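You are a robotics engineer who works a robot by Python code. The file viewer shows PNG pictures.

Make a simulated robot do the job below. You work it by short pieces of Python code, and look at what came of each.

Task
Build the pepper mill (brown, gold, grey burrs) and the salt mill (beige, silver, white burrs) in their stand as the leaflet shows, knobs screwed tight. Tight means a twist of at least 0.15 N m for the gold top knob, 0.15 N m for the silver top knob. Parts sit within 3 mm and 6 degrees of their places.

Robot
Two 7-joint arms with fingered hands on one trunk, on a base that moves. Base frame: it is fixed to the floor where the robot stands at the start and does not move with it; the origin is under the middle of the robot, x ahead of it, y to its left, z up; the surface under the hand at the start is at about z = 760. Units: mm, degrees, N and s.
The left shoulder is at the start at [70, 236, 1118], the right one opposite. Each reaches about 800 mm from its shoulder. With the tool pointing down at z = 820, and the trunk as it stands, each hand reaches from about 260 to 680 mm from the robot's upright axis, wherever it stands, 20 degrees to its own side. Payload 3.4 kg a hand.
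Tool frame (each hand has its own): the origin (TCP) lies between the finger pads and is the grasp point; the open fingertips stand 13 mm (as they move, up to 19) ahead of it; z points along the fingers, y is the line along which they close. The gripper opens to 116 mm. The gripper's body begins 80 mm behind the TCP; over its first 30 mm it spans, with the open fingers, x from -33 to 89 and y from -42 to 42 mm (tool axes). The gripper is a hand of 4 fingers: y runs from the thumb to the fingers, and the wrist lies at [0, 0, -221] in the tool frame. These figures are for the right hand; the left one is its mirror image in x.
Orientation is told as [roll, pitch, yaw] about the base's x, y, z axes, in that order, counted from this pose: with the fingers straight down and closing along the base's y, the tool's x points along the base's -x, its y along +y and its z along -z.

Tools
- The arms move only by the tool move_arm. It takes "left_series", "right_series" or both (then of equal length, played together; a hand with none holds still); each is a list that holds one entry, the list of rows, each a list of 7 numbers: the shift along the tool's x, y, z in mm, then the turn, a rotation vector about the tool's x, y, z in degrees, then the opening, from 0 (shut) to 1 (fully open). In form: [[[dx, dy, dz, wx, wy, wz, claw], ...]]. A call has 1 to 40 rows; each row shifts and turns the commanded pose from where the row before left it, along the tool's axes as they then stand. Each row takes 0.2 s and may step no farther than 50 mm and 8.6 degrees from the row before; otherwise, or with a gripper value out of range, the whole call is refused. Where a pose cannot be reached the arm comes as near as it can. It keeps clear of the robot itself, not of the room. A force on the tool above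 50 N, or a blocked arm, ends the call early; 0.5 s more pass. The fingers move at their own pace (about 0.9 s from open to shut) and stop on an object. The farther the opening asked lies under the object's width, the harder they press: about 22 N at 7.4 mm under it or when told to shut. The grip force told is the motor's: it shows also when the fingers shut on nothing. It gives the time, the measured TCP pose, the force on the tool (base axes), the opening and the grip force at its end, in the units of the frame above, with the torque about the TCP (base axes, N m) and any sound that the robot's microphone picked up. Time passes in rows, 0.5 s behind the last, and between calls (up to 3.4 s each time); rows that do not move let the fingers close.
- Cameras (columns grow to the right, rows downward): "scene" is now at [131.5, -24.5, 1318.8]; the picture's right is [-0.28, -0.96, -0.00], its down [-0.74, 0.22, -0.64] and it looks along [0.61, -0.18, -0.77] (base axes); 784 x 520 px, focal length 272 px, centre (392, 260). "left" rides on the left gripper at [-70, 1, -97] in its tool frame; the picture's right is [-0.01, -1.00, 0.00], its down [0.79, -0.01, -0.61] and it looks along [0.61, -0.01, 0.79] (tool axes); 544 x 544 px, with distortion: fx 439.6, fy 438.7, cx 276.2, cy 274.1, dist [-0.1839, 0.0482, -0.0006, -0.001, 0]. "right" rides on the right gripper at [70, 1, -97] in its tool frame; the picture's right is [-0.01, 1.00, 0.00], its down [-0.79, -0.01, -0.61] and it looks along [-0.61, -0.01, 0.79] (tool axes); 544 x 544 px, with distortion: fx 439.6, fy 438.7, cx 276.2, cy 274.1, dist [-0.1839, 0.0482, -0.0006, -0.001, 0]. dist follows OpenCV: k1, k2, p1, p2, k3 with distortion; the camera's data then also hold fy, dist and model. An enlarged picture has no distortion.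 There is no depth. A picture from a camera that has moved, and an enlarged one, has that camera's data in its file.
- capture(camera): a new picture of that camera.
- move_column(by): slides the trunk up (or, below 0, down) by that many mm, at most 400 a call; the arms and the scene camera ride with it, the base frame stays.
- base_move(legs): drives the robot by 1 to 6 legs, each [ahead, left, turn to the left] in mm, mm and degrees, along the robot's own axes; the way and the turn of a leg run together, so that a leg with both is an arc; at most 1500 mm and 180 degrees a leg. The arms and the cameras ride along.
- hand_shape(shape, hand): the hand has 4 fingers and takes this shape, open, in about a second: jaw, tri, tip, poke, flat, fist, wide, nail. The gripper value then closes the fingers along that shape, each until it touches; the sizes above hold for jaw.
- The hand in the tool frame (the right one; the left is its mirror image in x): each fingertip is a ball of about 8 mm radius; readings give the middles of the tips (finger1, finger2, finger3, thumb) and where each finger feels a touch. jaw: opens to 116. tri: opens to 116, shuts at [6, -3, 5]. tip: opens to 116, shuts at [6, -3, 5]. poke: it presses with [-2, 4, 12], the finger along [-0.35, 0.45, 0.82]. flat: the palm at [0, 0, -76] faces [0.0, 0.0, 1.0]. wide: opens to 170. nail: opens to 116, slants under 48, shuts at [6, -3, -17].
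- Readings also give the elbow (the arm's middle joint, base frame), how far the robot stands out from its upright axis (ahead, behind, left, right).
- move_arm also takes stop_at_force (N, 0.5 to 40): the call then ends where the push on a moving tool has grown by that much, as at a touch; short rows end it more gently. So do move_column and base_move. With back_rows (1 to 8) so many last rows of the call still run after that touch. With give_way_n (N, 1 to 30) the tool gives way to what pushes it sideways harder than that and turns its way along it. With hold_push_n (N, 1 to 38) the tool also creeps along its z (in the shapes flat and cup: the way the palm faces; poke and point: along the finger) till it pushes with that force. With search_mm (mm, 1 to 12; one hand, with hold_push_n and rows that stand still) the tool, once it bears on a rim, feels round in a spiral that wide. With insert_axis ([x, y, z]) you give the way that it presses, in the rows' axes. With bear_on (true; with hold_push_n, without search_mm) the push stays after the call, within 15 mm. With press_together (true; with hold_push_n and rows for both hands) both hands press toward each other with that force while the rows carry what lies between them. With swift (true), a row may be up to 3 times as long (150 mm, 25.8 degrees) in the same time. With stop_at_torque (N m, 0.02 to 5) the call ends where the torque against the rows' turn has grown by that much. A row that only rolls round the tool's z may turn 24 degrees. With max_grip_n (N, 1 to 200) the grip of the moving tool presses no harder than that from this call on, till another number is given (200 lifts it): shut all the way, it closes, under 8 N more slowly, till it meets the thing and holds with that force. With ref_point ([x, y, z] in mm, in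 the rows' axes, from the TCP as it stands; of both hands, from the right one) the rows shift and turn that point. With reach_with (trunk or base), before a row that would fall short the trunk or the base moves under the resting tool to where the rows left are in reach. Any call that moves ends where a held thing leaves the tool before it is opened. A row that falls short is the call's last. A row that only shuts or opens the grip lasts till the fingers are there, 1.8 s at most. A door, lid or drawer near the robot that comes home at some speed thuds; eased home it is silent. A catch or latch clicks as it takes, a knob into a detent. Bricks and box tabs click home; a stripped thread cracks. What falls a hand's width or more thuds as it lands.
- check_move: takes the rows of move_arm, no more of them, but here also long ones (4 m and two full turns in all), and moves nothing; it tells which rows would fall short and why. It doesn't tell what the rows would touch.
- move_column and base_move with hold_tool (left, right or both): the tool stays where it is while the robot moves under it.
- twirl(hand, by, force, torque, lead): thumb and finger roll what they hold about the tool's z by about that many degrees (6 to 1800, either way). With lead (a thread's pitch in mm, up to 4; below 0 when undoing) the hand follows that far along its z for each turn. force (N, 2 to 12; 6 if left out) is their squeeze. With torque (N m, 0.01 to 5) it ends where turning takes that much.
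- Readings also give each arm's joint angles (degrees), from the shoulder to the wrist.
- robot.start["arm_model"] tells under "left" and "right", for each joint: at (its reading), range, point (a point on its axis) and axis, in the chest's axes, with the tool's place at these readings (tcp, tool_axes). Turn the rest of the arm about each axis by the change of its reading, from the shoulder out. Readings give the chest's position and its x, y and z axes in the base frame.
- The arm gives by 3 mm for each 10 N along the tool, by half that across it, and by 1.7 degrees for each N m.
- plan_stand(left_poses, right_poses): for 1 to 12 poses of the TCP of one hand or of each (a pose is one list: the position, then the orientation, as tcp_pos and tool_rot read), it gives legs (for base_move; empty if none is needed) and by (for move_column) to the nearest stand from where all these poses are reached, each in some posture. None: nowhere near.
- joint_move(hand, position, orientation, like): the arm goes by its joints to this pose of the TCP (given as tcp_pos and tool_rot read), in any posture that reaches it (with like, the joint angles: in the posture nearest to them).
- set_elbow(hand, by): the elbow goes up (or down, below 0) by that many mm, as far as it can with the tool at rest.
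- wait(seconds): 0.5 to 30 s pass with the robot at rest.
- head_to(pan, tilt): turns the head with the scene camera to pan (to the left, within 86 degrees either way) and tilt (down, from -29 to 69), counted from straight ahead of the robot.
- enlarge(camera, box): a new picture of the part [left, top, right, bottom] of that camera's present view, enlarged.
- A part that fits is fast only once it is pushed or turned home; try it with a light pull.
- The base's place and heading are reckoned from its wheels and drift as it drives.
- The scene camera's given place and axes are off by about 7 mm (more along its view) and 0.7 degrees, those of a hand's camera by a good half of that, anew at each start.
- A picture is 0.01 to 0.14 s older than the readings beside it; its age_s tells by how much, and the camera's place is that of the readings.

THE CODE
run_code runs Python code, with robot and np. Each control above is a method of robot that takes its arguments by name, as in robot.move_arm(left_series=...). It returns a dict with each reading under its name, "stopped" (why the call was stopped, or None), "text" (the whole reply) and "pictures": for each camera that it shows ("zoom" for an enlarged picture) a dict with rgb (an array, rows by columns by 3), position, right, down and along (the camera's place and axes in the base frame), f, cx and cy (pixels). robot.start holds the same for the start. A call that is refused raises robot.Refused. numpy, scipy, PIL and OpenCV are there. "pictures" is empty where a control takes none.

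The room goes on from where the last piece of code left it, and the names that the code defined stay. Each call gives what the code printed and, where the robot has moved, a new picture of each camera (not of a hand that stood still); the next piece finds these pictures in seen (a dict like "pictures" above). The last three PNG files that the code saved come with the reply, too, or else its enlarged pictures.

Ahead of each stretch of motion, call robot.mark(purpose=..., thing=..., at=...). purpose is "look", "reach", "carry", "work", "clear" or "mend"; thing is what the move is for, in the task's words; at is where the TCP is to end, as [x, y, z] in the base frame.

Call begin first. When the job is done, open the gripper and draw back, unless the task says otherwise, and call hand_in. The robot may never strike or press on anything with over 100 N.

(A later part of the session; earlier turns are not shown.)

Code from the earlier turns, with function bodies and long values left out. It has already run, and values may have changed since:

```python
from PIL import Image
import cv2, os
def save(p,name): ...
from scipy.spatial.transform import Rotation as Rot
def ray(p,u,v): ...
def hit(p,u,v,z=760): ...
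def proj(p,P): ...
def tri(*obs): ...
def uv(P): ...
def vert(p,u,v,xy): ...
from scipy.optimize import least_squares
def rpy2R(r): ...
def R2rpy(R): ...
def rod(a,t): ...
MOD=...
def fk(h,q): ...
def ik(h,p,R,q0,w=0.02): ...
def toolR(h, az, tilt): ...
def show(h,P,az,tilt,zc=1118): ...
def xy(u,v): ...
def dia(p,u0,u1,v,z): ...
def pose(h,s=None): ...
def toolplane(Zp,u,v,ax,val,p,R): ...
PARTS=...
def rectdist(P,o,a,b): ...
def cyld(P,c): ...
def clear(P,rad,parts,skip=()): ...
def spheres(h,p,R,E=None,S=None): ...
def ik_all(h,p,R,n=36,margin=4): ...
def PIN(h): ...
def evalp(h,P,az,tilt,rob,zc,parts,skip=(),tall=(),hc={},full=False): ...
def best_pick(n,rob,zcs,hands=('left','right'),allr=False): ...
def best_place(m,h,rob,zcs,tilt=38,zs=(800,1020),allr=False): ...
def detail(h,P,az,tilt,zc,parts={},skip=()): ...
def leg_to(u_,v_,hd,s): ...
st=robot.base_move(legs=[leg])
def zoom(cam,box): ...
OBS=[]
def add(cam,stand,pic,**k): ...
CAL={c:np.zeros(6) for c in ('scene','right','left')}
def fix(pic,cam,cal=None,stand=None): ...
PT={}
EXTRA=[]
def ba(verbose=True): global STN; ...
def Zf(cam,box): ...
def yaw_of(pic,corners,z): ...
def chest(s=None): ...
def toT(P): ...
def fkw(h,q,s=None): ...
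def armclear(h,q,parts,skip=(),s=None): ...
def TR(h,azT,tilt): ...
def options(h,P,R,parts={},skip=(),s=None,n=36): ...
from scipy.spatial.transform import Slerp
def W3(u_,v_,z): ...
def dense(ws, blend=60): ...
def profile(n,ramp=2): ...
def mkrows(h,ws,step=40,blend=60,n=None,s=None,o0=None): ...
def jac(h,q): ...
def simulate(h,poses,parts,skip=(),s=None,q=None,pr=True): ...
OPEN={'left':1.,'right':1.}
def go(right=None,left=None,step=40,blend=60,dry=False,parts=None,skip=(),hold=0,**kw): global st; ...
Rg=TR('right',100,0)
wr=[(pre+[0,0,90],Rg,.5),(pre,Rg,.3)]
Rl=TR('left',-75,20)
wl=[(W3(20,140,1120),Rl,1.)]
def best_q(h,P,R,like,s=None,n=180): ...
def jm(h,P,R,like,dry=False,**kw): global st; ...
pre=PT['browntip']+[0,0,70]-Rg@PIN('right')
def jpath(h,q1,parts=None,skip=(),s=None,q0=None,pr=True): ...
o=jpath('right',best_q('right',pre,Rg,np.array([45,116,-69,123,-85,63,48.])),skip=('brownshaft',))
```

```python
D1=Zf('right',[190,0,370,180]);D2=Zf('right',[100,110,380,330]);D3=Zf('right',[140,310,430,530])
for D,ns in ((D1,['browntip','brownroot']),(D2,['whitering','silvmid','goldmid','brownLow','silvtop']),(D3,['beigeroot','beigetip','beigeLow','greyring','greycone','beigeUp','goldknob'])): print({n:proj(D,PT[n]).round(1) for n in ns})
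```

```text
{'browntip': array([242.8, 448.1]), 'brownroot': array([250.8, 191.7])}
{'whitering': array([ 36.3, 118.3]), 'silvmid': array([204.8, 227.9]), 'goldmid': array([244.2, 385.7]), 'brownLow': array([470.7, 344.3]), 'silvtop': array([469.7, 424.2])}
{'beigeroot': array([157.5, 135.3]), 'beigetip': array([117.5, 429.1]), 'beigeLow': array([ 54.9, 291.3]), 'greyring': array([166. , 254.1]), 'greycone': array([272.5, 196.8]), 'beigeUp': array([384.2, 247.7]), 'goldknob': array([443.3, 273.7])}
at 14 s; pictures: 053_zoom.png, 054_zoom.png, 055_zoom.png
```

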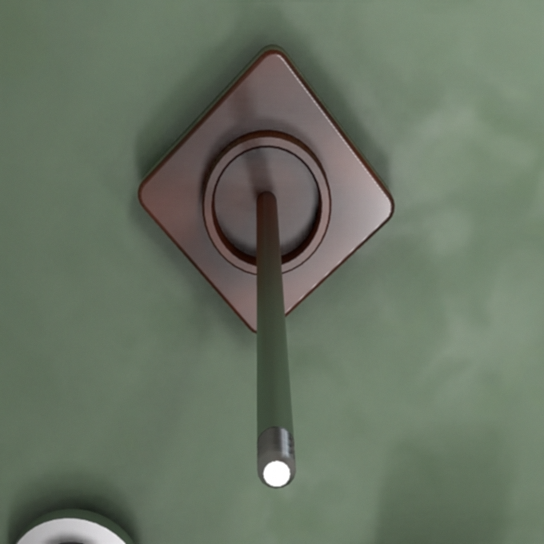

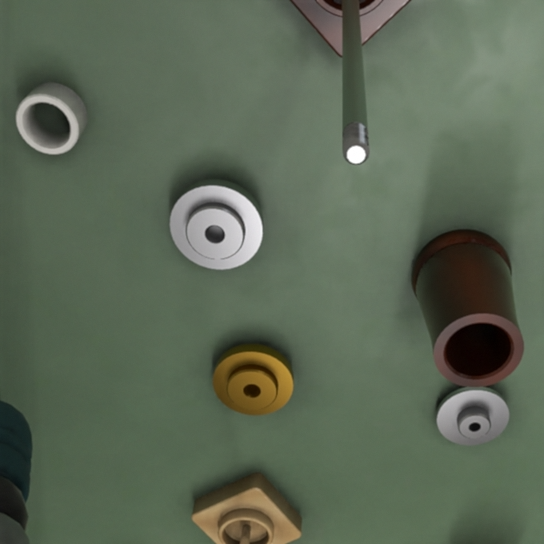

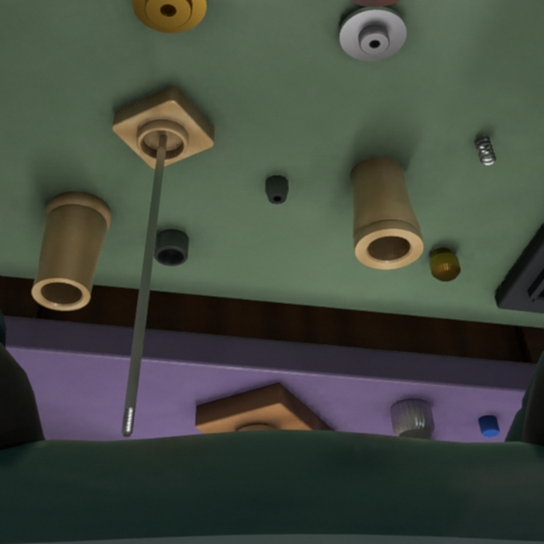

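```python
add('right',2,D1['raw'],browntip=(276.5,471),brownroot=(267,200))
add('right',2,D2['raw'],whitering=(47,123),silvmid=(214.5,234),goldmid=(252,390),brownLow=(478,350),silvtop=(474.5,427),browntip=(356,153))
add('right',2,D3['raw'],beigeroot=(163,138),beigetip=(127,433),beigeLow=(61,294),greyring=(171,256),greycone=(277,199),beigeUp=(388,248),silvtop=(374,44),goldmid=(168,11))
def ba(verbose=True,jit=(.7,.08)):
    names=sorted({o[3] for o in OBS});cams=['scene','right','left']
    X0=[PT[n] if n in PT else tri(*[(fix(o[2],o[0]),o[4],o[5]) for o in OBS if o[3]==n])[0] for n in names]
    pics={}
    for o in OBS: pics.setdefault(id(o[2]),[]).append(o)
    pics=list(pics.values());idx={n:i for i,n in enumerate(names)}
    keys=[];pk=[]
    for g in pics:
        k=(g[0][0],)+tuple(np.round(g[0][2]['position'],1))
        if k not in keys: keys.append(k)
        pk.append(keys.index(k))
    sig=np.r_[4,4,6,.4,.4,.4,[2.3,2.3,3,.25,.25,.25]*2,[5,5,.7]*2]
    def res(x,rep=False):
        cal={c:x[6*i:6*i+6] for i,c in enumerate(cams)};stn={0:x[18:21],1:x[21:24],2:None};X=x[24:24+3*len(names)].reshape(-1,3);J=x[24+3*len(names):].reshape(-1,6);out=[x[:24]/sig,(J/([jit[0]]*3+[jit[1]]*3)).ravel()]
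        if rep: print('jitter',[(k[0][0],j.round(1)[:3].tolist(),j.round(2)[3:].tolist()) for k,j in zip(keys,J)][-8:])
        for k,g in zip(pk,pics):
            q=fix(g[0][2],g[0][0],cal[g[0][0]]+J[k],stn[g[0][1]]);e=np.atleast_2d(proj(q,X[[idx[o[3]] for o in g]]))-np.array([o[4:6] for o in g]);out.append(e.ravel()/1.2)
            if rep:
                for o,ee in zip(g,e):
                    if np.hypot(*ee)>3: print('  big',o[0],o[1],o[3],ee)
        P=dict(zip(names,X))
        out.append(np.r_[(P['browntip']-P['brownroot'])[:2]/.7,(P['beigetip']-P['beigeroot'])[:2]/.7,[(P[a][2]-P[b][2])/.4 for a,b in [('browntip','beigetip'),('brownroot','beigeroot'),('goldmid','silvmid'),('goldtop','silvtop'),('beigeUp','brownUp'),('beigeLow','brownLow'),('greyring','whitering'),('goldknob','silvknob'),('pFL','sNR'),('pNL','sFR')]]])
        for f in EXTRA: out.append(f(P,cal))
        return np.concatenate(out)
    x0=np.r_[np.concatenate([CAL[c] for c in cams]),STN[0],STN[1],np.ravel(X0),np.zeros(6*len(keys))]
    s=least_squares(res,x0,loss='soft_l1',f_scale=2,x_scale='jac',max_nfev=25);x=s.x;res(x,True)
    sd=np.sqrt(np.diag(np.linalg.inv(s.jac.T@s.jac)))
    for i,c in enumerate(cams): CAL[c]=x[6*i:6*i+6];print(c,CAL[c],sd[6*i:6*i+6])
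    STN.update({0:x[18:21],1:x[21:24]});print(STN,'rms',np.sqrt(np.mean(s.fun**2)))
    for i,n in enumerate(names):
        PT[n]=x[24+3*i:27+3*i]
        if verbose is True or (verbose and n in verbose): print(n,PT[n],uv(PT[n]),sd[24+3*i:27+3*i])
ba(['browntip','brownroot','beigetip','pFL','silvmid'])
def intool(h,P,s=None):
    p,R=pose(h,s);return R.T@(np.array(P)-p)
D1=fix(D1['raw'],'right');print(intool('right',hit(D1,276.5,471,PT['browntip'][2])),intool('right',PT['browntip']), intool('right',D1['position']))
print('base yaw',yaw_of(D1,[(273,46),(398,206),(258,337),(134,189)],PT['brownroot'][2]))
# fingertip symmetry in the raw picture
Rr=seen['right'];p,R=pose('right')
print(proj(fix(Rr,'right'),[p+R@np.array(t) for t in st['right_fingertips']]))
im=Rr['rgb'].copy();im=cv2.resize(im,None,fx=2,fy=2,interpolation=cv2.INTER_CUBIC)
def sphere_outline(pic,C,r):
    d=C-pic['position'];D=np.linalg.norm(d);d=d/D;a=np.cross(d,[0,0,1.]);a/=np.linalg.norm(a);b=np.cross(d,a);t=np.linspace(0,2*np.pi,48)[:,None]
    return proj(pic,C-d*r*r/D+r*np.sqrt(1-r*r/D/D)*(a*np.cos(t)+b*np.sin(t)))
for t in st['right_fingertips']:
    cv2.polylines(im,[np.int32(sphere_outline(fix(Rr,'right'),p+R@np.array(t),8)*2+.5)],True,(255,0,0),1)
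Image.fromarray(im[300:760]).save('o.png')
```

```text
jitter [('s', [0.0, -0.3, -0.3], [0.06, 0.03, -0.01]), ('s', [0.0, 0.2, 0.1], [-0.02, 0.01, -0.02]), ('r', [-0.1, 0.1, 0.0], [-0.0, -0.01, 0.01]), ('l', [-0.1, -0.2, 0.4], [0.05, -0.01, 0.01]), ('s', [0.0, 0.1, 0.2], [-0.05, -0.02, 0.06]), ('r', [0.5, -0.2, -0.1], [0.03, -0.02, 0.03]), ('l', [0.0, 0.2, -0.4], [-0.01, 0.01, -0.05]), ('r', [-0.4, -0.1, -0.1], [-0.05, 0.01, -0.01])]
scene [ 1.63  1.76  0.74 -0.06  0.39  0.51] [1.98 2.08 2.31 0.12 0.14 0.15]
right [-0.94 -2.46 -4.59 -0.18 -0.21  0.33] [1.31 1.67 2.03 0.09 0.13 0.15]
left [-0.67  0.03 -0.06  0.45  0.06 -0.49] [1.83 1.96 2.13 0.2  0.15 0.2 ]
{0: array([ 0.4 , -0.72, -0.38]), 1: array([-0.59, -2.13, -0.65])} rms 0.6339845294784014
beigetip [ 812.35 -159.51  976.45] [ 467.87 -234.78  976.45] [1.41 1.35 2.47]
brownroot [ 679.41 -480.87  776.46] [ 454.67 -582.3   776.46] [1.37 1.4  3.01]
browntip [ 679.14 -480.83  976.64] [ 454.4  -582.35  976.64] [1.3  1.32 2.47]
pFL [545.22  98.51 780.53] [127.81 -85.46 780.53] [1.94 1.91 3.05]
silvmid [ 769.24 -375.07  779.34] [ 502.21 -451.9   779.34] [1.34 1.3  2.99]
[ 7.17  2.16 71.19] [ 7.14  1.73 71.19] [ 76.24   0.86 -99.4 ]
base yaw (np.float64(30.43651224921118), array([53.1 , 54.31, 53.99, 52.32]), array([ 679.19, -481.41]))
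[[510.15 206.76]
 [475.89 306.92]
 [ 80.74 311.19]
 [ 46.49 211.58]]
at 14 s; pictures: o.png
```

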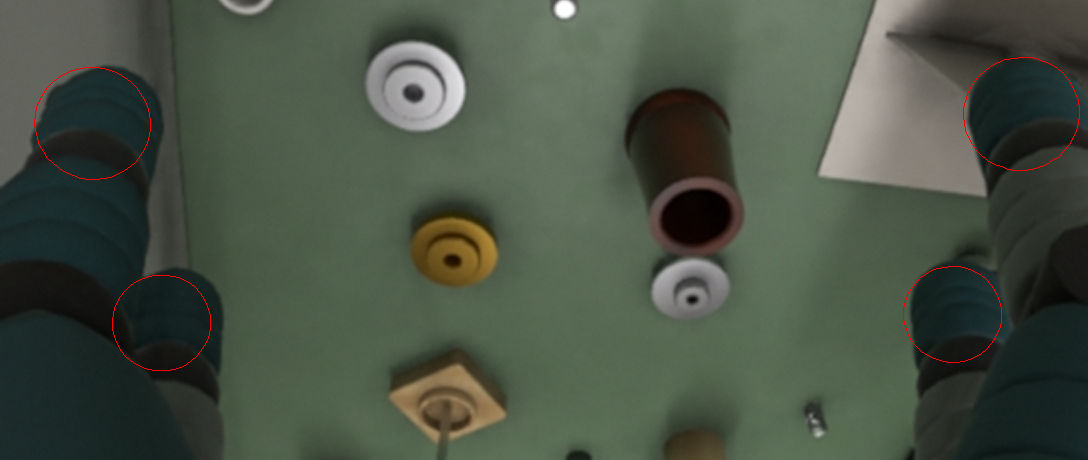

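```python
G=PT['browntip']+[0,0,-24];pg=G-Rg@np.array([6,-2.2,5.])
robot.mark(purpose='reach',thing='brown base with shaft',at=list(map(float,pg)))
go(right=[(pg+[0,0,35],Rg,.4),(pg,Rg,.2)],left=wl)
print(st['text'])
```

```text
right tcp [ 677.1 -475.4  958.6] err [-0.95 -0.87  0.96] [-0.02 -0.1  -0.1 ] gap 23.9 grip 0.1 F [0.3, 0.4, 0.1] 
   q [37.7, 108.7, -74.3, 119.9, -94.4, 52.3, 54.2] elbow [484.2, -621.6, 1365.6] tips [[19.2, 18.6, 4.3], [-19.0, 18.9, 4.5], [-18.5, -19.2, 3.9], [18.9, -19.8, 4.6]]
left tcp [ 521.2  348.7 1118.1] err [-1.13  1.33 -1.9 ] [ 0.21  0.07 -0.23] gap 115.9 grip 0.1 F [-0.2, 0.0, 0.2] 
   q [91.7, 47.3, -90.1, 58.3, -71.2, 99.1, -21.7] elbow [248.5, 301.0, 1319.6] tips [[-19.2, 65.9, 5.2], [19.2, 66.0, 4.9], [18.5, -66.5, 4.7], [-18.9, -65.5, 5.2]]
stopped None ["left joints allow a turn about the tool's z of: [150.0, -200.0]", "right joints allow a turn about the tool's z of: [110.0, -220.0]"] chest [208.2, -195.3, 1313.6]
clock: 16.9
left_tcp_pos: [521.2, 348.7, 1118.1]
left_tool_rot: [0.1, 19.8, 84.5]
left_wrist_force: [-0.2, 0.0, 0.2]
left_wrist_torque: [0.01, -0.01, -0.02]
left_finger_gap: 115.9
left_grasp_force: 0.1
left_shape: tip
left_fingertips: [[-19.2, 65.9, 5.2], [19.2, 66.0, 4.9], [18.5, -66.5, 4.7], [-18.9, -65.5, 5.2]]
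left_joint angles: [91.7, 47.3, -90.1, 58.3, -71.2, 99.1, -21.7]
left_elbow: [248.5, 301.0, 1319.6]
right_tcp_pos: [677.1, -475.4, 958.6]
right_tool_rot: [-0.1, 0.0, 79.6]
right_wrist_force: [0.3, 0.4, 0.1]
right_wrist_torque: [0.01, 0.01, 0.01]
right_finger_gap: 23.9
right_grasp_force: 0.1
right_shape: tip
right_fingertips: [[19.2, 18.6, 4.3], [-19.0, 18.9, 4.5], [-18.5, -19.2, 3.9], [18.9, -19.8, 4.6]]
right_joint angles: [37.7, 108.7, -74.3, 119.9, -94.4, 52.3, 54.2]
right_elbow: [484.2, -621.6, 1365.6]
left joints allow a turn about the tool's z of: [150.0, -200.0]
right joints allow a turn about the tool's z of: [110.0, -220.0]
trunk travel left (down, up): [-823.0, 117.0]
robot x, y, heading: [202.1, -195.6, 28.8]
stands out: [630.0, 263.0, 478.0, 562.0]
chest position: [208.2, -195.3, 1313.6]
chest axes: [[0.8762, 0.4819, -0.0022], [-0.4819, 0.8762, 0.0004], [0.0021, 0.0007, 1.0]]
head pan, tilt: [-16.5, 50.4]
at 17 s; pictures: scene, right, left
```

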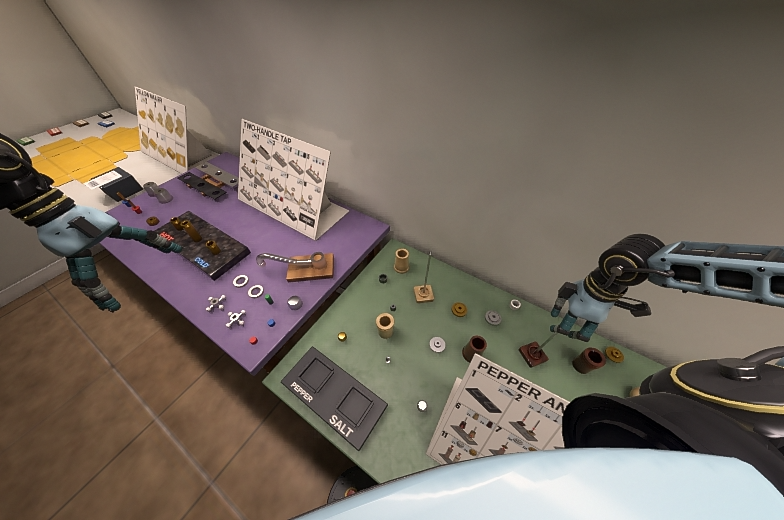

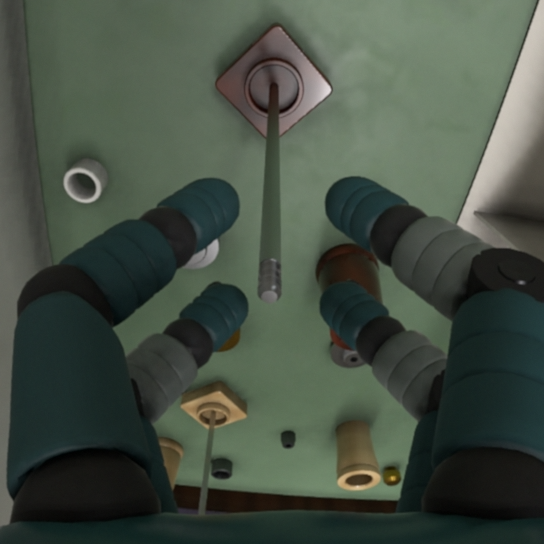

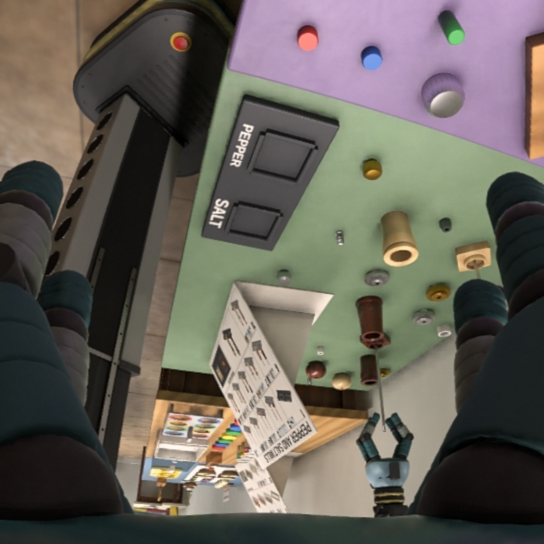

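```python
E1=Zf('right',[190,10,370,190]);E2=Zf('right',[190,160,370,340]);E3=Zf('left',[340,400,430,510])
print(proj(E1,PT['brownroot']),proj(E2,PT['browntip']),proj(E3,PT['browntip']))
```

```text
[249.13 244.14] [231.63 399.21] [266.52 148.16]
at 17 s; pictures: 058_zoom.png, 059_zoom.png, 060_zoom.png
```

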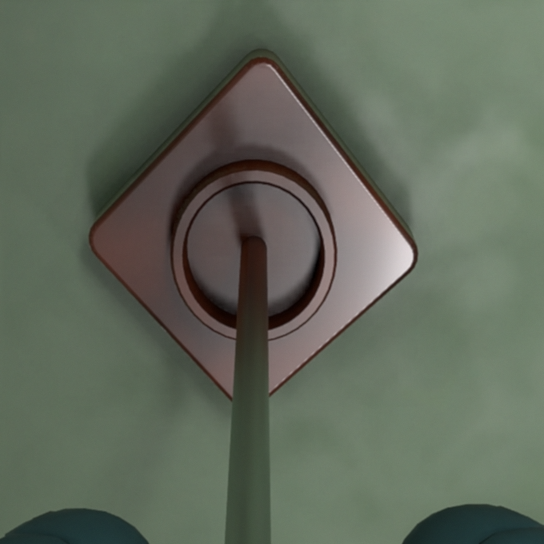

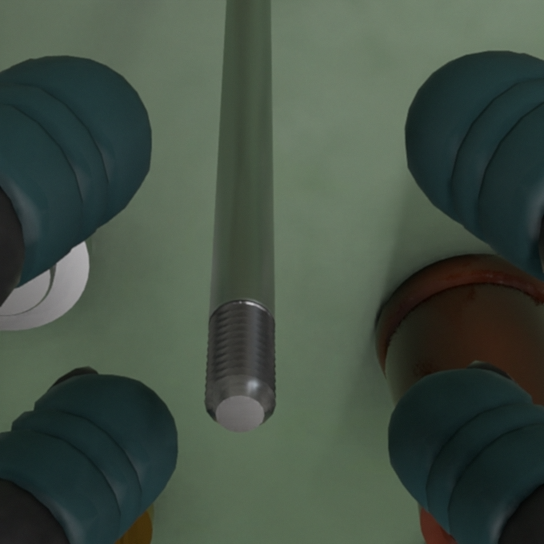

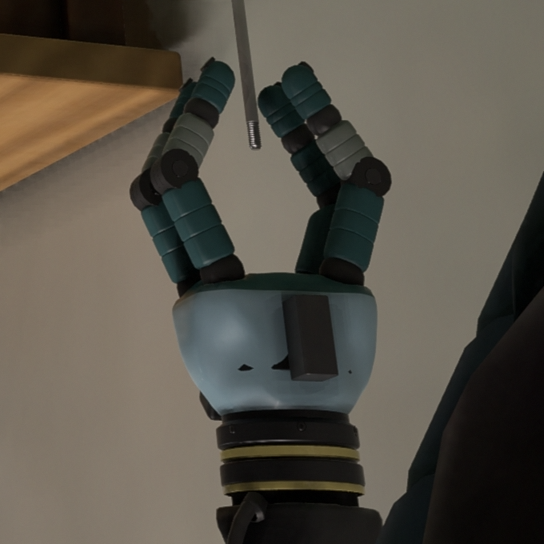

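```python
add('right',2,E1['raw'],brownroot=(254,247));add('right',2,E2['raw'],browntip=(239.5,411));add('left',2,E3['raw'],browntip=(256,148))
ba(['browntip','brownroot','beigetip','pFL','silvmid'])
def rod_solve(p1,q1,p2,q2,L):
    # point seen at q1, and the point L below it at q2
    q=dict(p2);q['position']=p2['position']+[0,0,L];return tri((p1,*q1),(q,*q2))
E1=fix(E1['raw'],'right');E2=fix(E2['raw'],'right')
X,e=rod_solve(E2,(239.5,413.5),E1,(254,247),200.8);print(X,e,intool('right',X),intool('right',PT['browntip']))
dep=(X-[0,0,6]-E2['position'])@E2['along'];print('dia',69*dep/E2['f'],E2['f'])
p,R=pose('right')
im=E2['rgb'].copy()
for t in st['right_fingertips']: cv2.polylines(im,[np.int32(sphere_outline(E2,p+R@np.array(t),8)+.5)],True,(255,0,0),1)
Image.fromarray(im).save('o.png')
```

```text
jitter [('r', [-0.2, 0.1, 0.0], [-0.0, -0.01, 0.01]), ('l', [-0.2, -0.2, 0.3], [0.05, -0.02, 0.02]), ('s', [0.0, 0.2, 0.2], [-0.06, -0.02, 0.06]), ('r', [0.4, -0.3, -0.1], [0.04, -0.02, 0.03]), ('l', [-0.0, 0.3, -0.3], [-0.03, -0.01, -0.04]), ('r', [-0.1, 0.3, -0.2], [-0.06, 0.04, -0.0]), ('r', [-0.2, -0.3, 0.1], [-0.0, -0.03, -0.02]), ('l', [0.2, -0.1, -0.0], [0.01, 0.05, -0.02])]
scene [ 3.08  1.83  0.77 -0.05  0.36  0.44] [1.79 2.03 2.21 0.11 0.13 0.13]
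right [-1.13 -2.43 -5.15 -0.18 -0.2   0.26] [1.27 1.61 1.98 0.09 0.13 0.13]
left [ 0.36  0.54  0.29  0.35  0.18 -0.59] [1.7  1.89 2.1  0.14 0.14 0.18]
{0: array([ 1.43, -1.31, -0.4 ]), 1: array([ 0.78, -2.4 , -0.67])} rms 0.628438615413463
beigetip [ 811.33 -160.48  977.87] [ 467.24 -236.03  977.87] [1.23 1.2  2.31]
brownroot [ 679.08 -481.12  778.54] [ 454.45 -582.65  778.54] [1.21 1.18 2.67]
browntip [ 678.9  -481.09  978.09] [ 454.26 -582.68  978.09] [1.19 1.14 2.29]
pFL [544.54  96.37 782.74] [127.91 -87.7  782.74] [1.62 1.54 2.76]
silvmid [ 768.61 -375.54  781.35] [ 501.79 -452.56  781.35] [1.2  1.15 2.66]
[ 678.68 -480.59  978.34] [0.0, 0.0] [  4.82  -2.52 -19.74] [  5.27  -2.83 -19.49]
dia 5.821657783088692 1301.3
at 17 s; pictures: o.png
```

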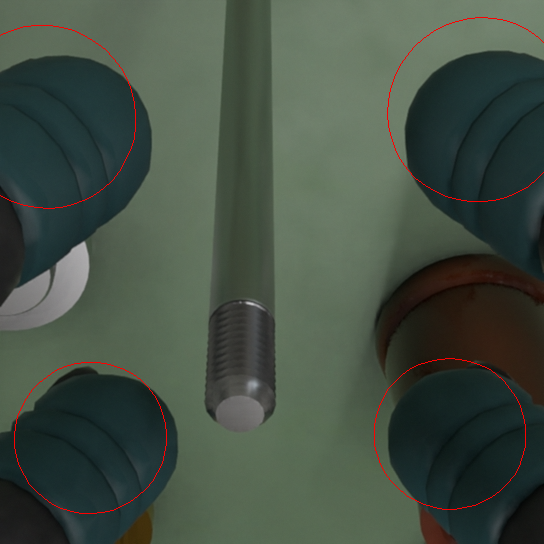

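```python
_p,_R=pose('right');_E2={k:v for k,v in E2.items() if k!='rgb'};_raw=[o[2] for o in OBS if o[4]==239.5][0]
def tipcon(P,cal,_p=_p,_R=_R,_raw=_raw):
    e=proj(fix(_raw,'right',cal['right']),[_p+_R@[19,0,4.3],_p+_R@[-19,0,4.3]])-[[278.5,133],[283,442]];return (e/[2,10]).ravel()
EXTRA.append(tipcon);ba(['browntip'])
def PIN(h): return np.array([19. if h=='right' else -19.,0,4.5])
E1=fix([o[2] for o in OBS if o[4]==254 and o[5]==247][0],'right');E2=fix(_raw,'right')
X,e=rod_solve(E2,(239.5,413.5),E1,(254,247),200.8);t=intool('right',X);print(t)
p,R=pose('right');pg=p+R@[t[0]-19,t[1],0]
robot.mark(purpose='reach',thing='brown base with shaft',at=list(map(float,pg)))
go(right=[(pg,R,.15)],step=8)
st=robot.move_arm(right_series=[[[0,0,0,0,0,0,0.]]*2],max_grip_n=15);OPEN['right']=0;print(st['text'])
F1=Zf('right',[190,120,370,300]);F2=Zf('right',[180,0,380,200])
```

```text
jitter [('r', [-0.1, 0.2, 0.0], [-0.01, -0.0, 0.02]), ('l', [-0.2, -0.2, 0.3], [0.04, -0.02, 0.02]), ('s', [0.0, 0.2, 0.2], [-0.05, -0.02, 0.06]), ('r', [0.4, -0.0, 0.0], [0.02, -0.01, 0.02]), ('l', [-0.0, 0.3, -0.2], [-0.02, -0.01, -0.04]), ('r', [0.1, 0.2, -0.3], [-0.04, 0.04, -0.0]), ('r', [-0.1, -0.4, 0.1], [0.01, -0.03, -0.02]), ('l', [0.2, -0.1, -0.0], [0.01, 0.05, -0.02])]
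scene [ 3.85  2.09  1.25 -0.04  0.35  0.44] [1.62 1.7  2.04 0.11 0.13 0.13]
right [-2.18 -3.51 -4.82 -0.22 -0.2   0.27] [0.28 0.72 1.71 0.08 0.11 0.12]
left [ 0.72  0.25  0.59  0.37  0.2  -0.58] [1.68 1.85 1.75 0.14 0.13 0.17]
{0: array([ 1.75, -1.13, -0.4 ]), 1: array([ 1.53, -2.41, -0.66])} rms 0.6320799862102677
browntip [ 679.61 -481.95  977.18] [ 455.23 -583.24  977.18] [0.56 0.94 1.53]
[  5.24  -3.56 -18.65]
right tcp [ 683.1 -461.6  959.3] err [0.02 0.91 0.69] [-0.02 -0.1   0.  ] gap 17.8 grip 0.0 F [0.4, 0.2, 0.0] 
   q [37.9, 106.5, -72.8, 119.7, -95.4, 54.3, 56.4] elbow [490.0, -621.3, 1359.7] tips [[18.9, 15.3, 3.9], [-19.0, 16.0, 3.6], [-18.6, -16.2, 3.6], [19.0, -15.3, 3.9]]
stopped None ["right joints allow a turn about the tool's z of: [110.0, -220.0]"] chest [208.2, -195.3, 1313.6]
clock: 20.1
left_tcp_pos: [520.8, 348.5, 1118.0]
left_tool_rot: [0.1, 19.9, 84.5]
left_wrist_force: [-0.5, -0.3, -0.4]
left_mean force: [0.04, 0.0, 0.01]
left_wrist_torque: [0.01, -0.01, 0.02]
left_finger_gap: 115.9
left_grasp_force: 0.0
left_shape: tip
left_fingertips: [[-19.2, 65.9, 5.2], [19.2, 66.0, 4.9], [18.5, -66.5, 4.7], [-18.9, -65.5, 5.2]]
left_joint angles: [91.7, 47.6, -90.1, 58.6, -71.2, 99.0, -21.6]
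left_elbow: [243.3, 302.3, 1319.6]
right_tcp_pos: [683.2, -461.5, 959.7]
right_tool_rot: [-0.2, 0.0, 79.6]
right_wrist_force: [0.4, 0.7, -0.3]
right_mean force: [-0.18, 0.11, 0.09]
right_wrist_torque: [-0.02, -0.03, 0.0]
right_finger_gap: 0.3
right_grasp_force: 11.7
right_shape: tip
right_fingertips: [[18.6, 5.6, 2.8], [-19.0, 6.5, 4.2], [-18.8, -4.0, 3.5], [18.9, -3.7, 3.4]]
right_joint angles: [37.9, 106.5, -72.7, 119.7, -95.3, 54.3, 56.3]
right_elbow: [489.1, -617.8, 1358.8]
right joints allow a turn about the tool's z of: [110.0, -220.0]
trunk travel left (down, up): [-820.0, 120.0]
robot x, y, heading: [202.1, -195.6, 28.8]
stands out: [629.0, 263.0, 479.0, 566.0]
chest position: [208.3, -195.2, 1313.6]
chest axes: [[0.8762, 0.4819, -0.0022], [-0.4819, 0.8762, 0.0004], [0.0022, 0.0007, 1.0]]
head pan, tilt: [-16.5, 50.4]
stopped in row 2 (right hand): the held thing left the tool; the commanded pose is now the measured one
at 20 s; pictures: scene, right, 063_zoom.png, 064_zoom.png
```

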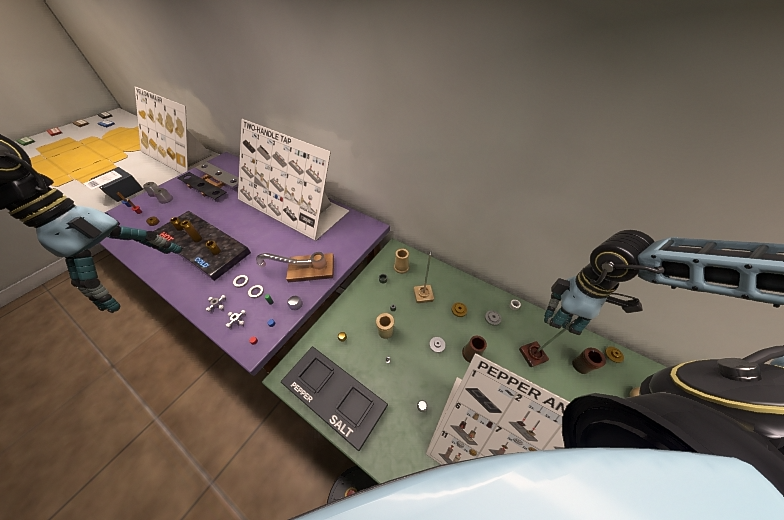

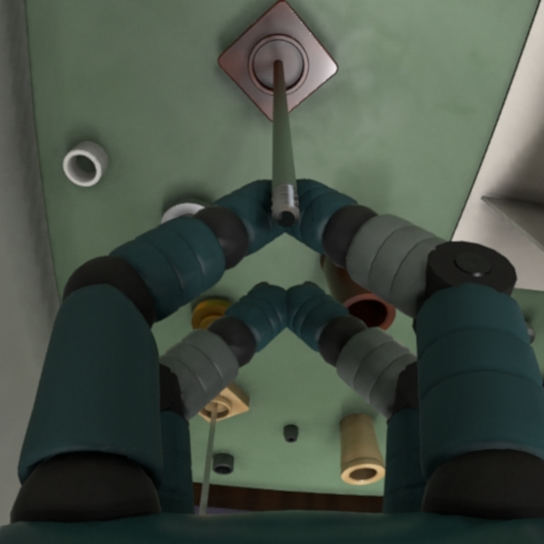

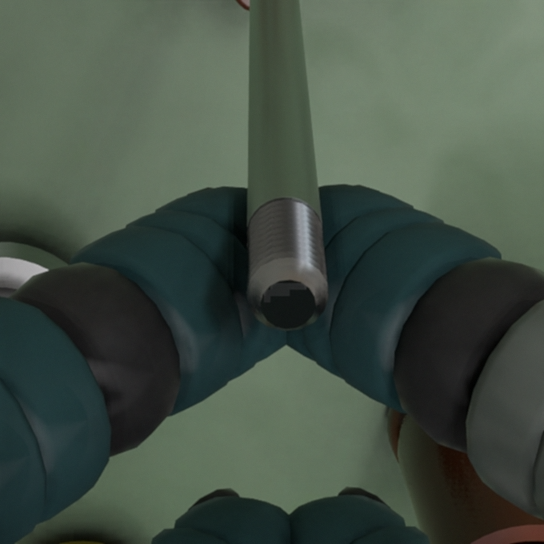

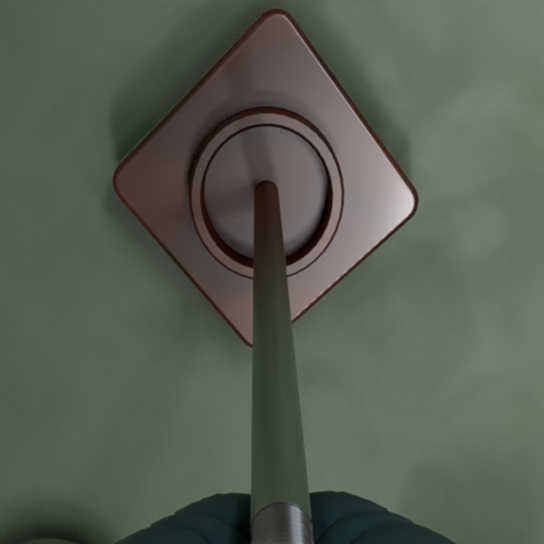

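```python
X,e=rod_solve(F1,(287,305),F2,(266,192),200);print('if upright',X,e,intool('right',X))
a=hit(F1,287,305,977.3);b=hit(F2,266,192,777.5);print('tip',a,intool('right',a),'root',b,intool('right',b),'before',PT['browntip'],intool('right',PT['browntip']))
print('dia',79*((a-[0,0,3]-F1['position'])@F1['along'])/F1['f'], yaw_of(F2,[(275,5),(423,207),(258,353),(109,184)],777.5))
F3=Zf('scene',[505,280,625,380]);F4=Zf('left',[345,385,425,465])
print(proj(F3,[PT['browntip'],PT['brownroot']]),proj(F4,PT['browntip']))
```

```text
if upright [ 679.54 -479.79  958.74] [0.6, 0.6] [18.65  0.31  0.96]
tip [ 677.21 -490.45  977.3 ] [ 29.56   0.6  -17.6 ] root [ 679.54 -483.45  777.5 ] [ 22.25   0.28 182.2 ] before [ 679.61 -481.95  977.18] [ 20.76  -0.22 -17.48]
dia 5.776105329644425 (np.float64(30.46624526323572), array([54.22, 53.13, 53.55, 52.95]), array([ 679.59, -482.76]))
[[426.18 205.15]
 [231.78 382.16]] [256.01 299.5 ]
at 20 s; pictures: 066_zoom.png, 067_zoom.png
```

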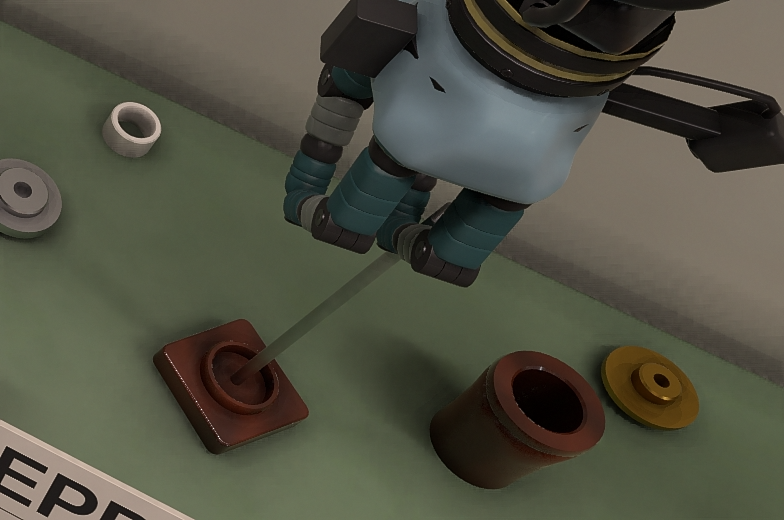

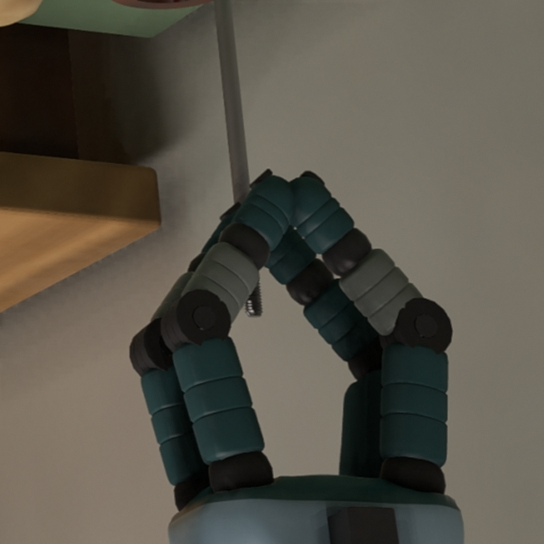

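```python
p,R=pose('right');pg=p+R@[3.3,0,0]
robot.mark(purpose='mend',thing='brown base with shaft',at=list(map(float,pg)))
st=robot.move_arm(right_series=[[[0,0,0,0,0,0,.05],[1,0,0,0,0,0,.09],[1.3,0,0,0,0,0,.13],[1,0,0,0,0,0,.16],[0,0,0,0,0,0,.16]]]);OPEN['right']=.16
print(st['right_tcp_pos'],st['right_finger_gap'],st['right_fingertips'],st['stopped'])
F1=Zf('right',[220,140,340,260]);F2=Zf('right',[180,0,380,200])
print(proj(F1,pose('right')[0]+R@[18.8,0.3,-17.8]))
```

```text
[683.1, -465.4, 960.2] 18.8 [[19.3, 16.6, 5.3], [-19.3, 17.0, 3.9], [-19.2, -16.9, 5.4], [18.8, -16.9, 6.4]] None
[283.9  541.97]
at 23 s; pictures: scene, right, 069_zoom.png, 070_zoom.png
```

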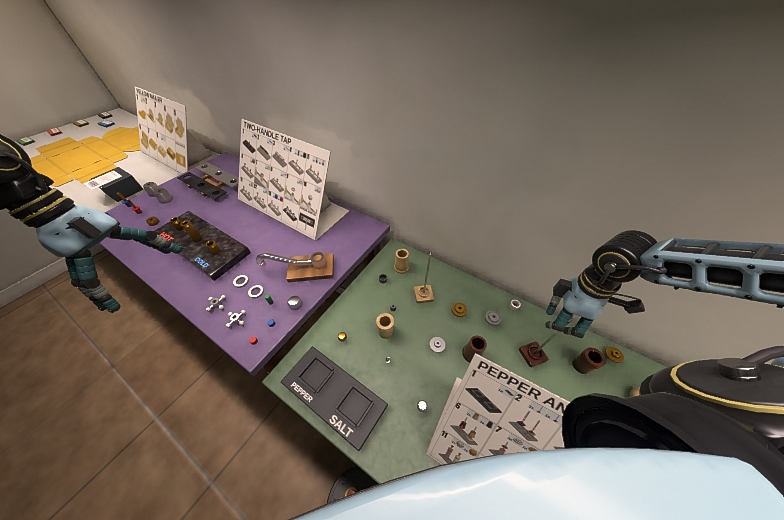

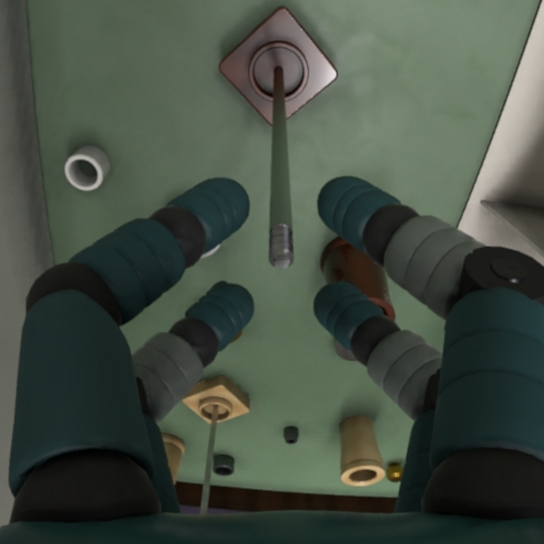

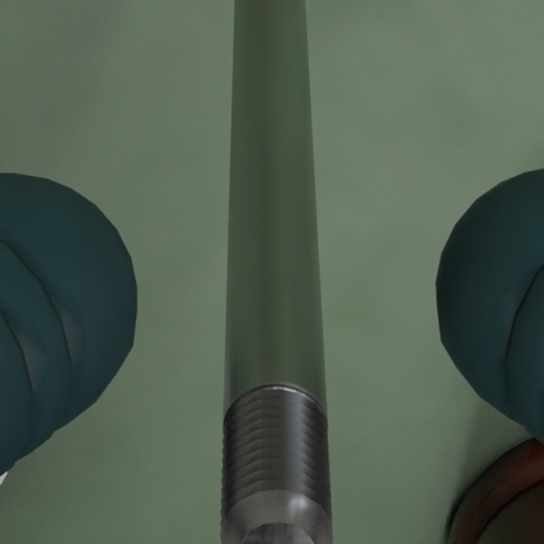

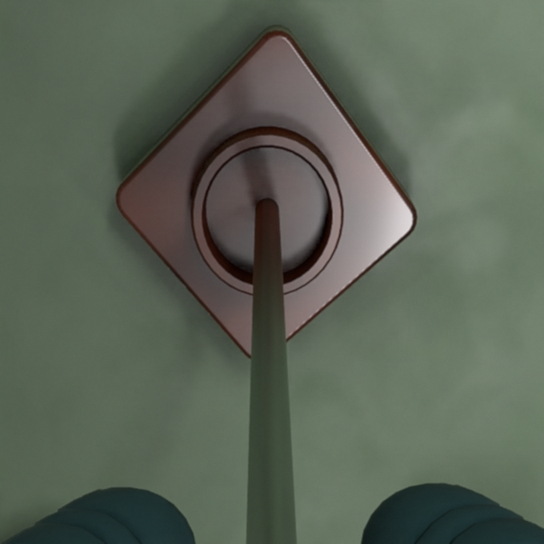

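```python
F1=Zf('right',[220,170,340,290])
tipP=lambda: None
X,e=rod_solve(F1,(276,412),F2,(267,210),200);t=intool('right',X);print(t,e,intool('right',hit(F1,276,412,977.3)),intool('right',hit(F2,267,210,777.3)))
```

```text
[ 16.73  -0.38 -15.34] [0.3, 0.3] [ 18.    -0.11 -17.1 ] [ 17.1    0.04 182.9 ]
at 23 s; pictures: 072_zoom.png
```

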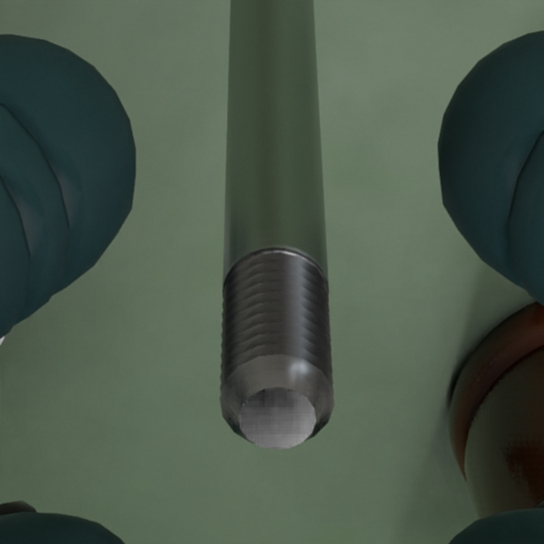

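```python
robot.mark(purpose='reach',thing='brown base with shaft',at=[683.3,-464.3,960.])
st=robot.move_arm(right_series=[[[-1.1,0,0,0,0,0,.125],[0,0,0,0,0,0,.095],[0,0,0,0,0,0,.065],[0,0,0,0,0,0,.035]]],max_grip_n=7);OPEN['right']=.035
print([l for l in st['text'].split('\n') if not l.startswith('left')])
F1=Zf('right',[220,170,340,290])
```

```text
['clock: 24.5', 'right_tcp_pos: [682.9, -464.3, 958.9]', 'right_tool_rot: [-0.1, 0.0, 79.7]', 'right_wrist_force: [0.4, -0.5, -0.1]', 'right_mean force: [0.29, -0.01, 0.13]', 'right_wrist_torque: [0.01, 0.03, 0.01]', 'right_finger_gap: 5.6', 'right_grasp_force: 4.9', 'right_shape: tip', 'right_fingertips: [[18.8, 8.0, 4.1], [-18.4, 6.7, 2.4], [-19.1, -6.6, 3.9], [19.4, -10.0, 4.2]]', 'right_touch: [[17.6, 1.0, 3.9], -, -, [17.3, -3.6, 4.5]]', 'right_joint angles: [37.7, 106.8, -73.0, 119.4, -95.0, 53.8, 55.7]', 'right_elbow: [488.0, -619.1, 1361.3]', "right joints allow a turn about the tool's z of: [110.0, -220.0]", 'trunk travel left (down, up): [-820.0, 120.0]', 'robot x, y, heading: [202.1, -195.6, 28.8]', 'stands out: [629.0, 263.0, 479.0, 565.0]', 'chest position: [208.3, -195.3, 1313.6]', 'chest axes: [[0.8762, 0.4819, -0.0022], [-0.4819, 0.8762, 0.0005], [0.0022, 0.0007, 1.0]]', 'head pan, tilt: [-16.5, 50.4]']
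at 25 s; pictures: scene, right, 074_zoom.png
```

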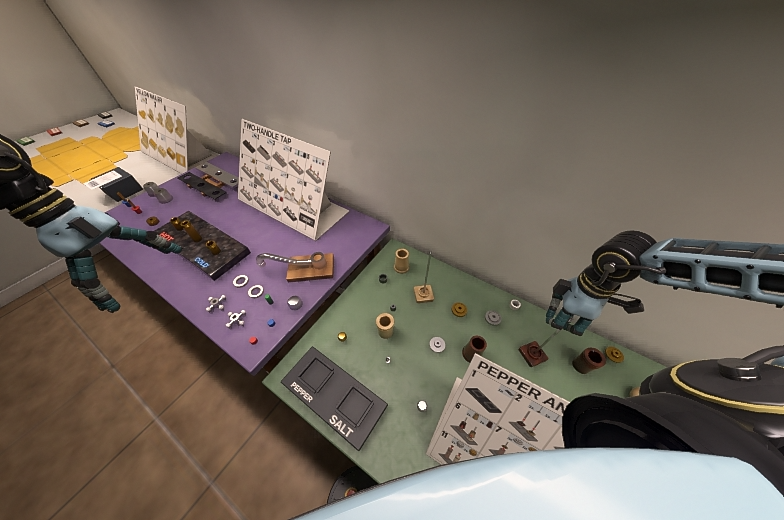

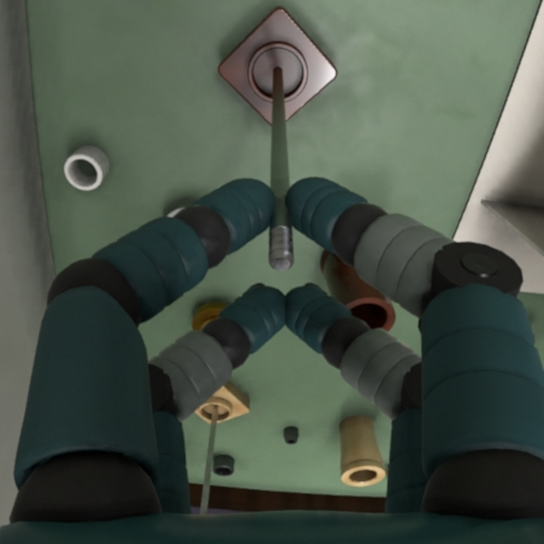

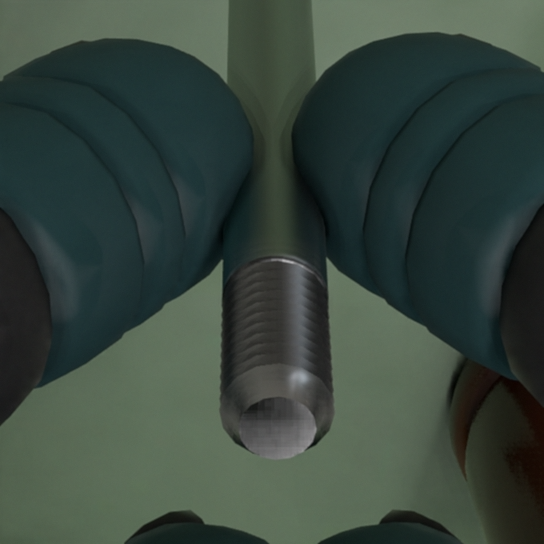

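```python
def shift_of(a,b,box):
    x0,y0,x1,y1=box;T=cv2.cvtColor(a[y0:y1,x0:x1],cv2.COLOR_RGB2GRAY);I=cv2.cvtColor(b,cv2.COLOR_RGB2GRAY)
    m=cv2.matchTemplate(I,T,cv2.TM_CCOEFF_NORMED);_,v,_,(x,y)=cv2.minMaxLoc(m);return x-x0,y-y0,round(v,2)
w=robot.wait(seconds=2);print(w['clock'],w['right_tcp_pos'],w['right_finger_gap'],w['right_grasp_force'],w.get('right_touch'),w['right_fingertips'],w['stopped']);st=w
Fb=Zf('right',[220,170,340,290]);print(shift_of(F1['rgb'],Fb['rgb'],(205,350,350,475)))
```

```text
26.5 [683.0, -464.3, 959.1] 4.8 2.2 [[18.0, 1.9, 4.6], None, None, [16.9, -4.0, 4.5]] [[18.8, 8.0, 4.1], [-18.4, 6.7, 2.4], [-19.3, -7.1, 3.5], [19.4, -10.0, 4.2]] None
(0, -1, 0.99)
at 27 s; pictures: scene, 077_zoom.png
```

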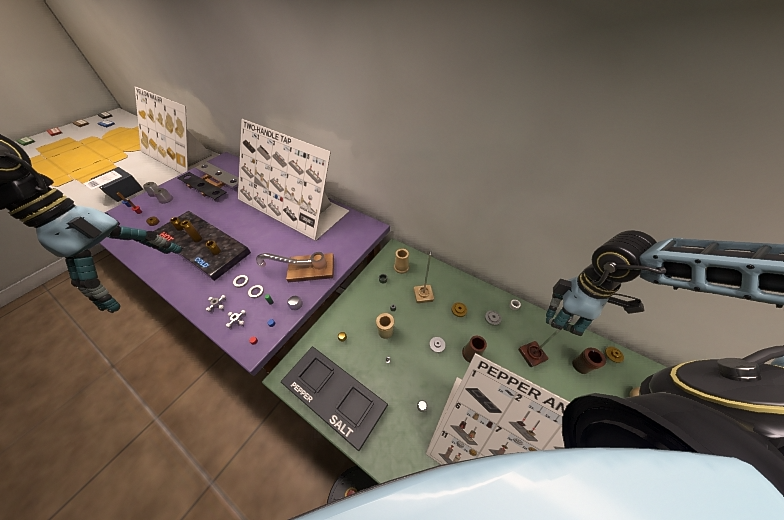

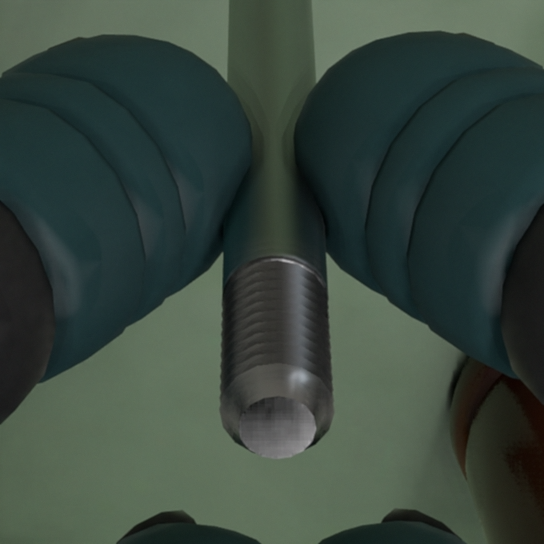

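```python
def brief(s,h='right'): print(s['clock'],s[h+'_tcp_pos'],s[h+'_tool_rot'],'gap',s[h+'_finger_gap'],'grip',s[h+'_grasp_force'],'touch',s.get(h+'_touch'),'F',s[h+'_wrist_force'],s.get(h+'_mean force'),'T',s[h+'_wrist_torque'],'stopped',s['stopped'],[l for l in s['text'].split('\n') if not l.startswith(('left','right','clock','trunk','robot x','stands','chest','head'))])
robot.mark(purpose='carry',thing='brown base with shaft',at=[683,-464,985.])
st=robot.move_arm(right_series=[[[0,0,0,0,0,0,0.],[0,0,0,0,0,0,0.],[0,0,-3,0,0,0,0],[0,0,-7,0,0,0,0],[0,0,-8,0,0,0,0],[0,0,-4,0,0,0,0]]],max_grip_n=6);OPEN['right']=0;brief(st)
Fb=Zf('right',[220,170,340,290]);print(shift_of(F1['rgb'],Fb['rgb'],(205,350,350,475)));F2=Zf('right',[180,0,380,200])
```

```text
28.2 [683.7, -463.8, 981.0] [-0.2, 0.0, 79.7] gap 4.0 grip 6.3 touch [[18.1, 1.6, 3.5], None, None, [17.3, -4.2, 4.0]] F [0.2, -0.6, -1.2] None T [0.0, 0.01, -0.03] stopped None []
(-4, 2, 0.95)
at 28 s; pictures: scene, right, 080_zoom.png, 081_zoom.png
```

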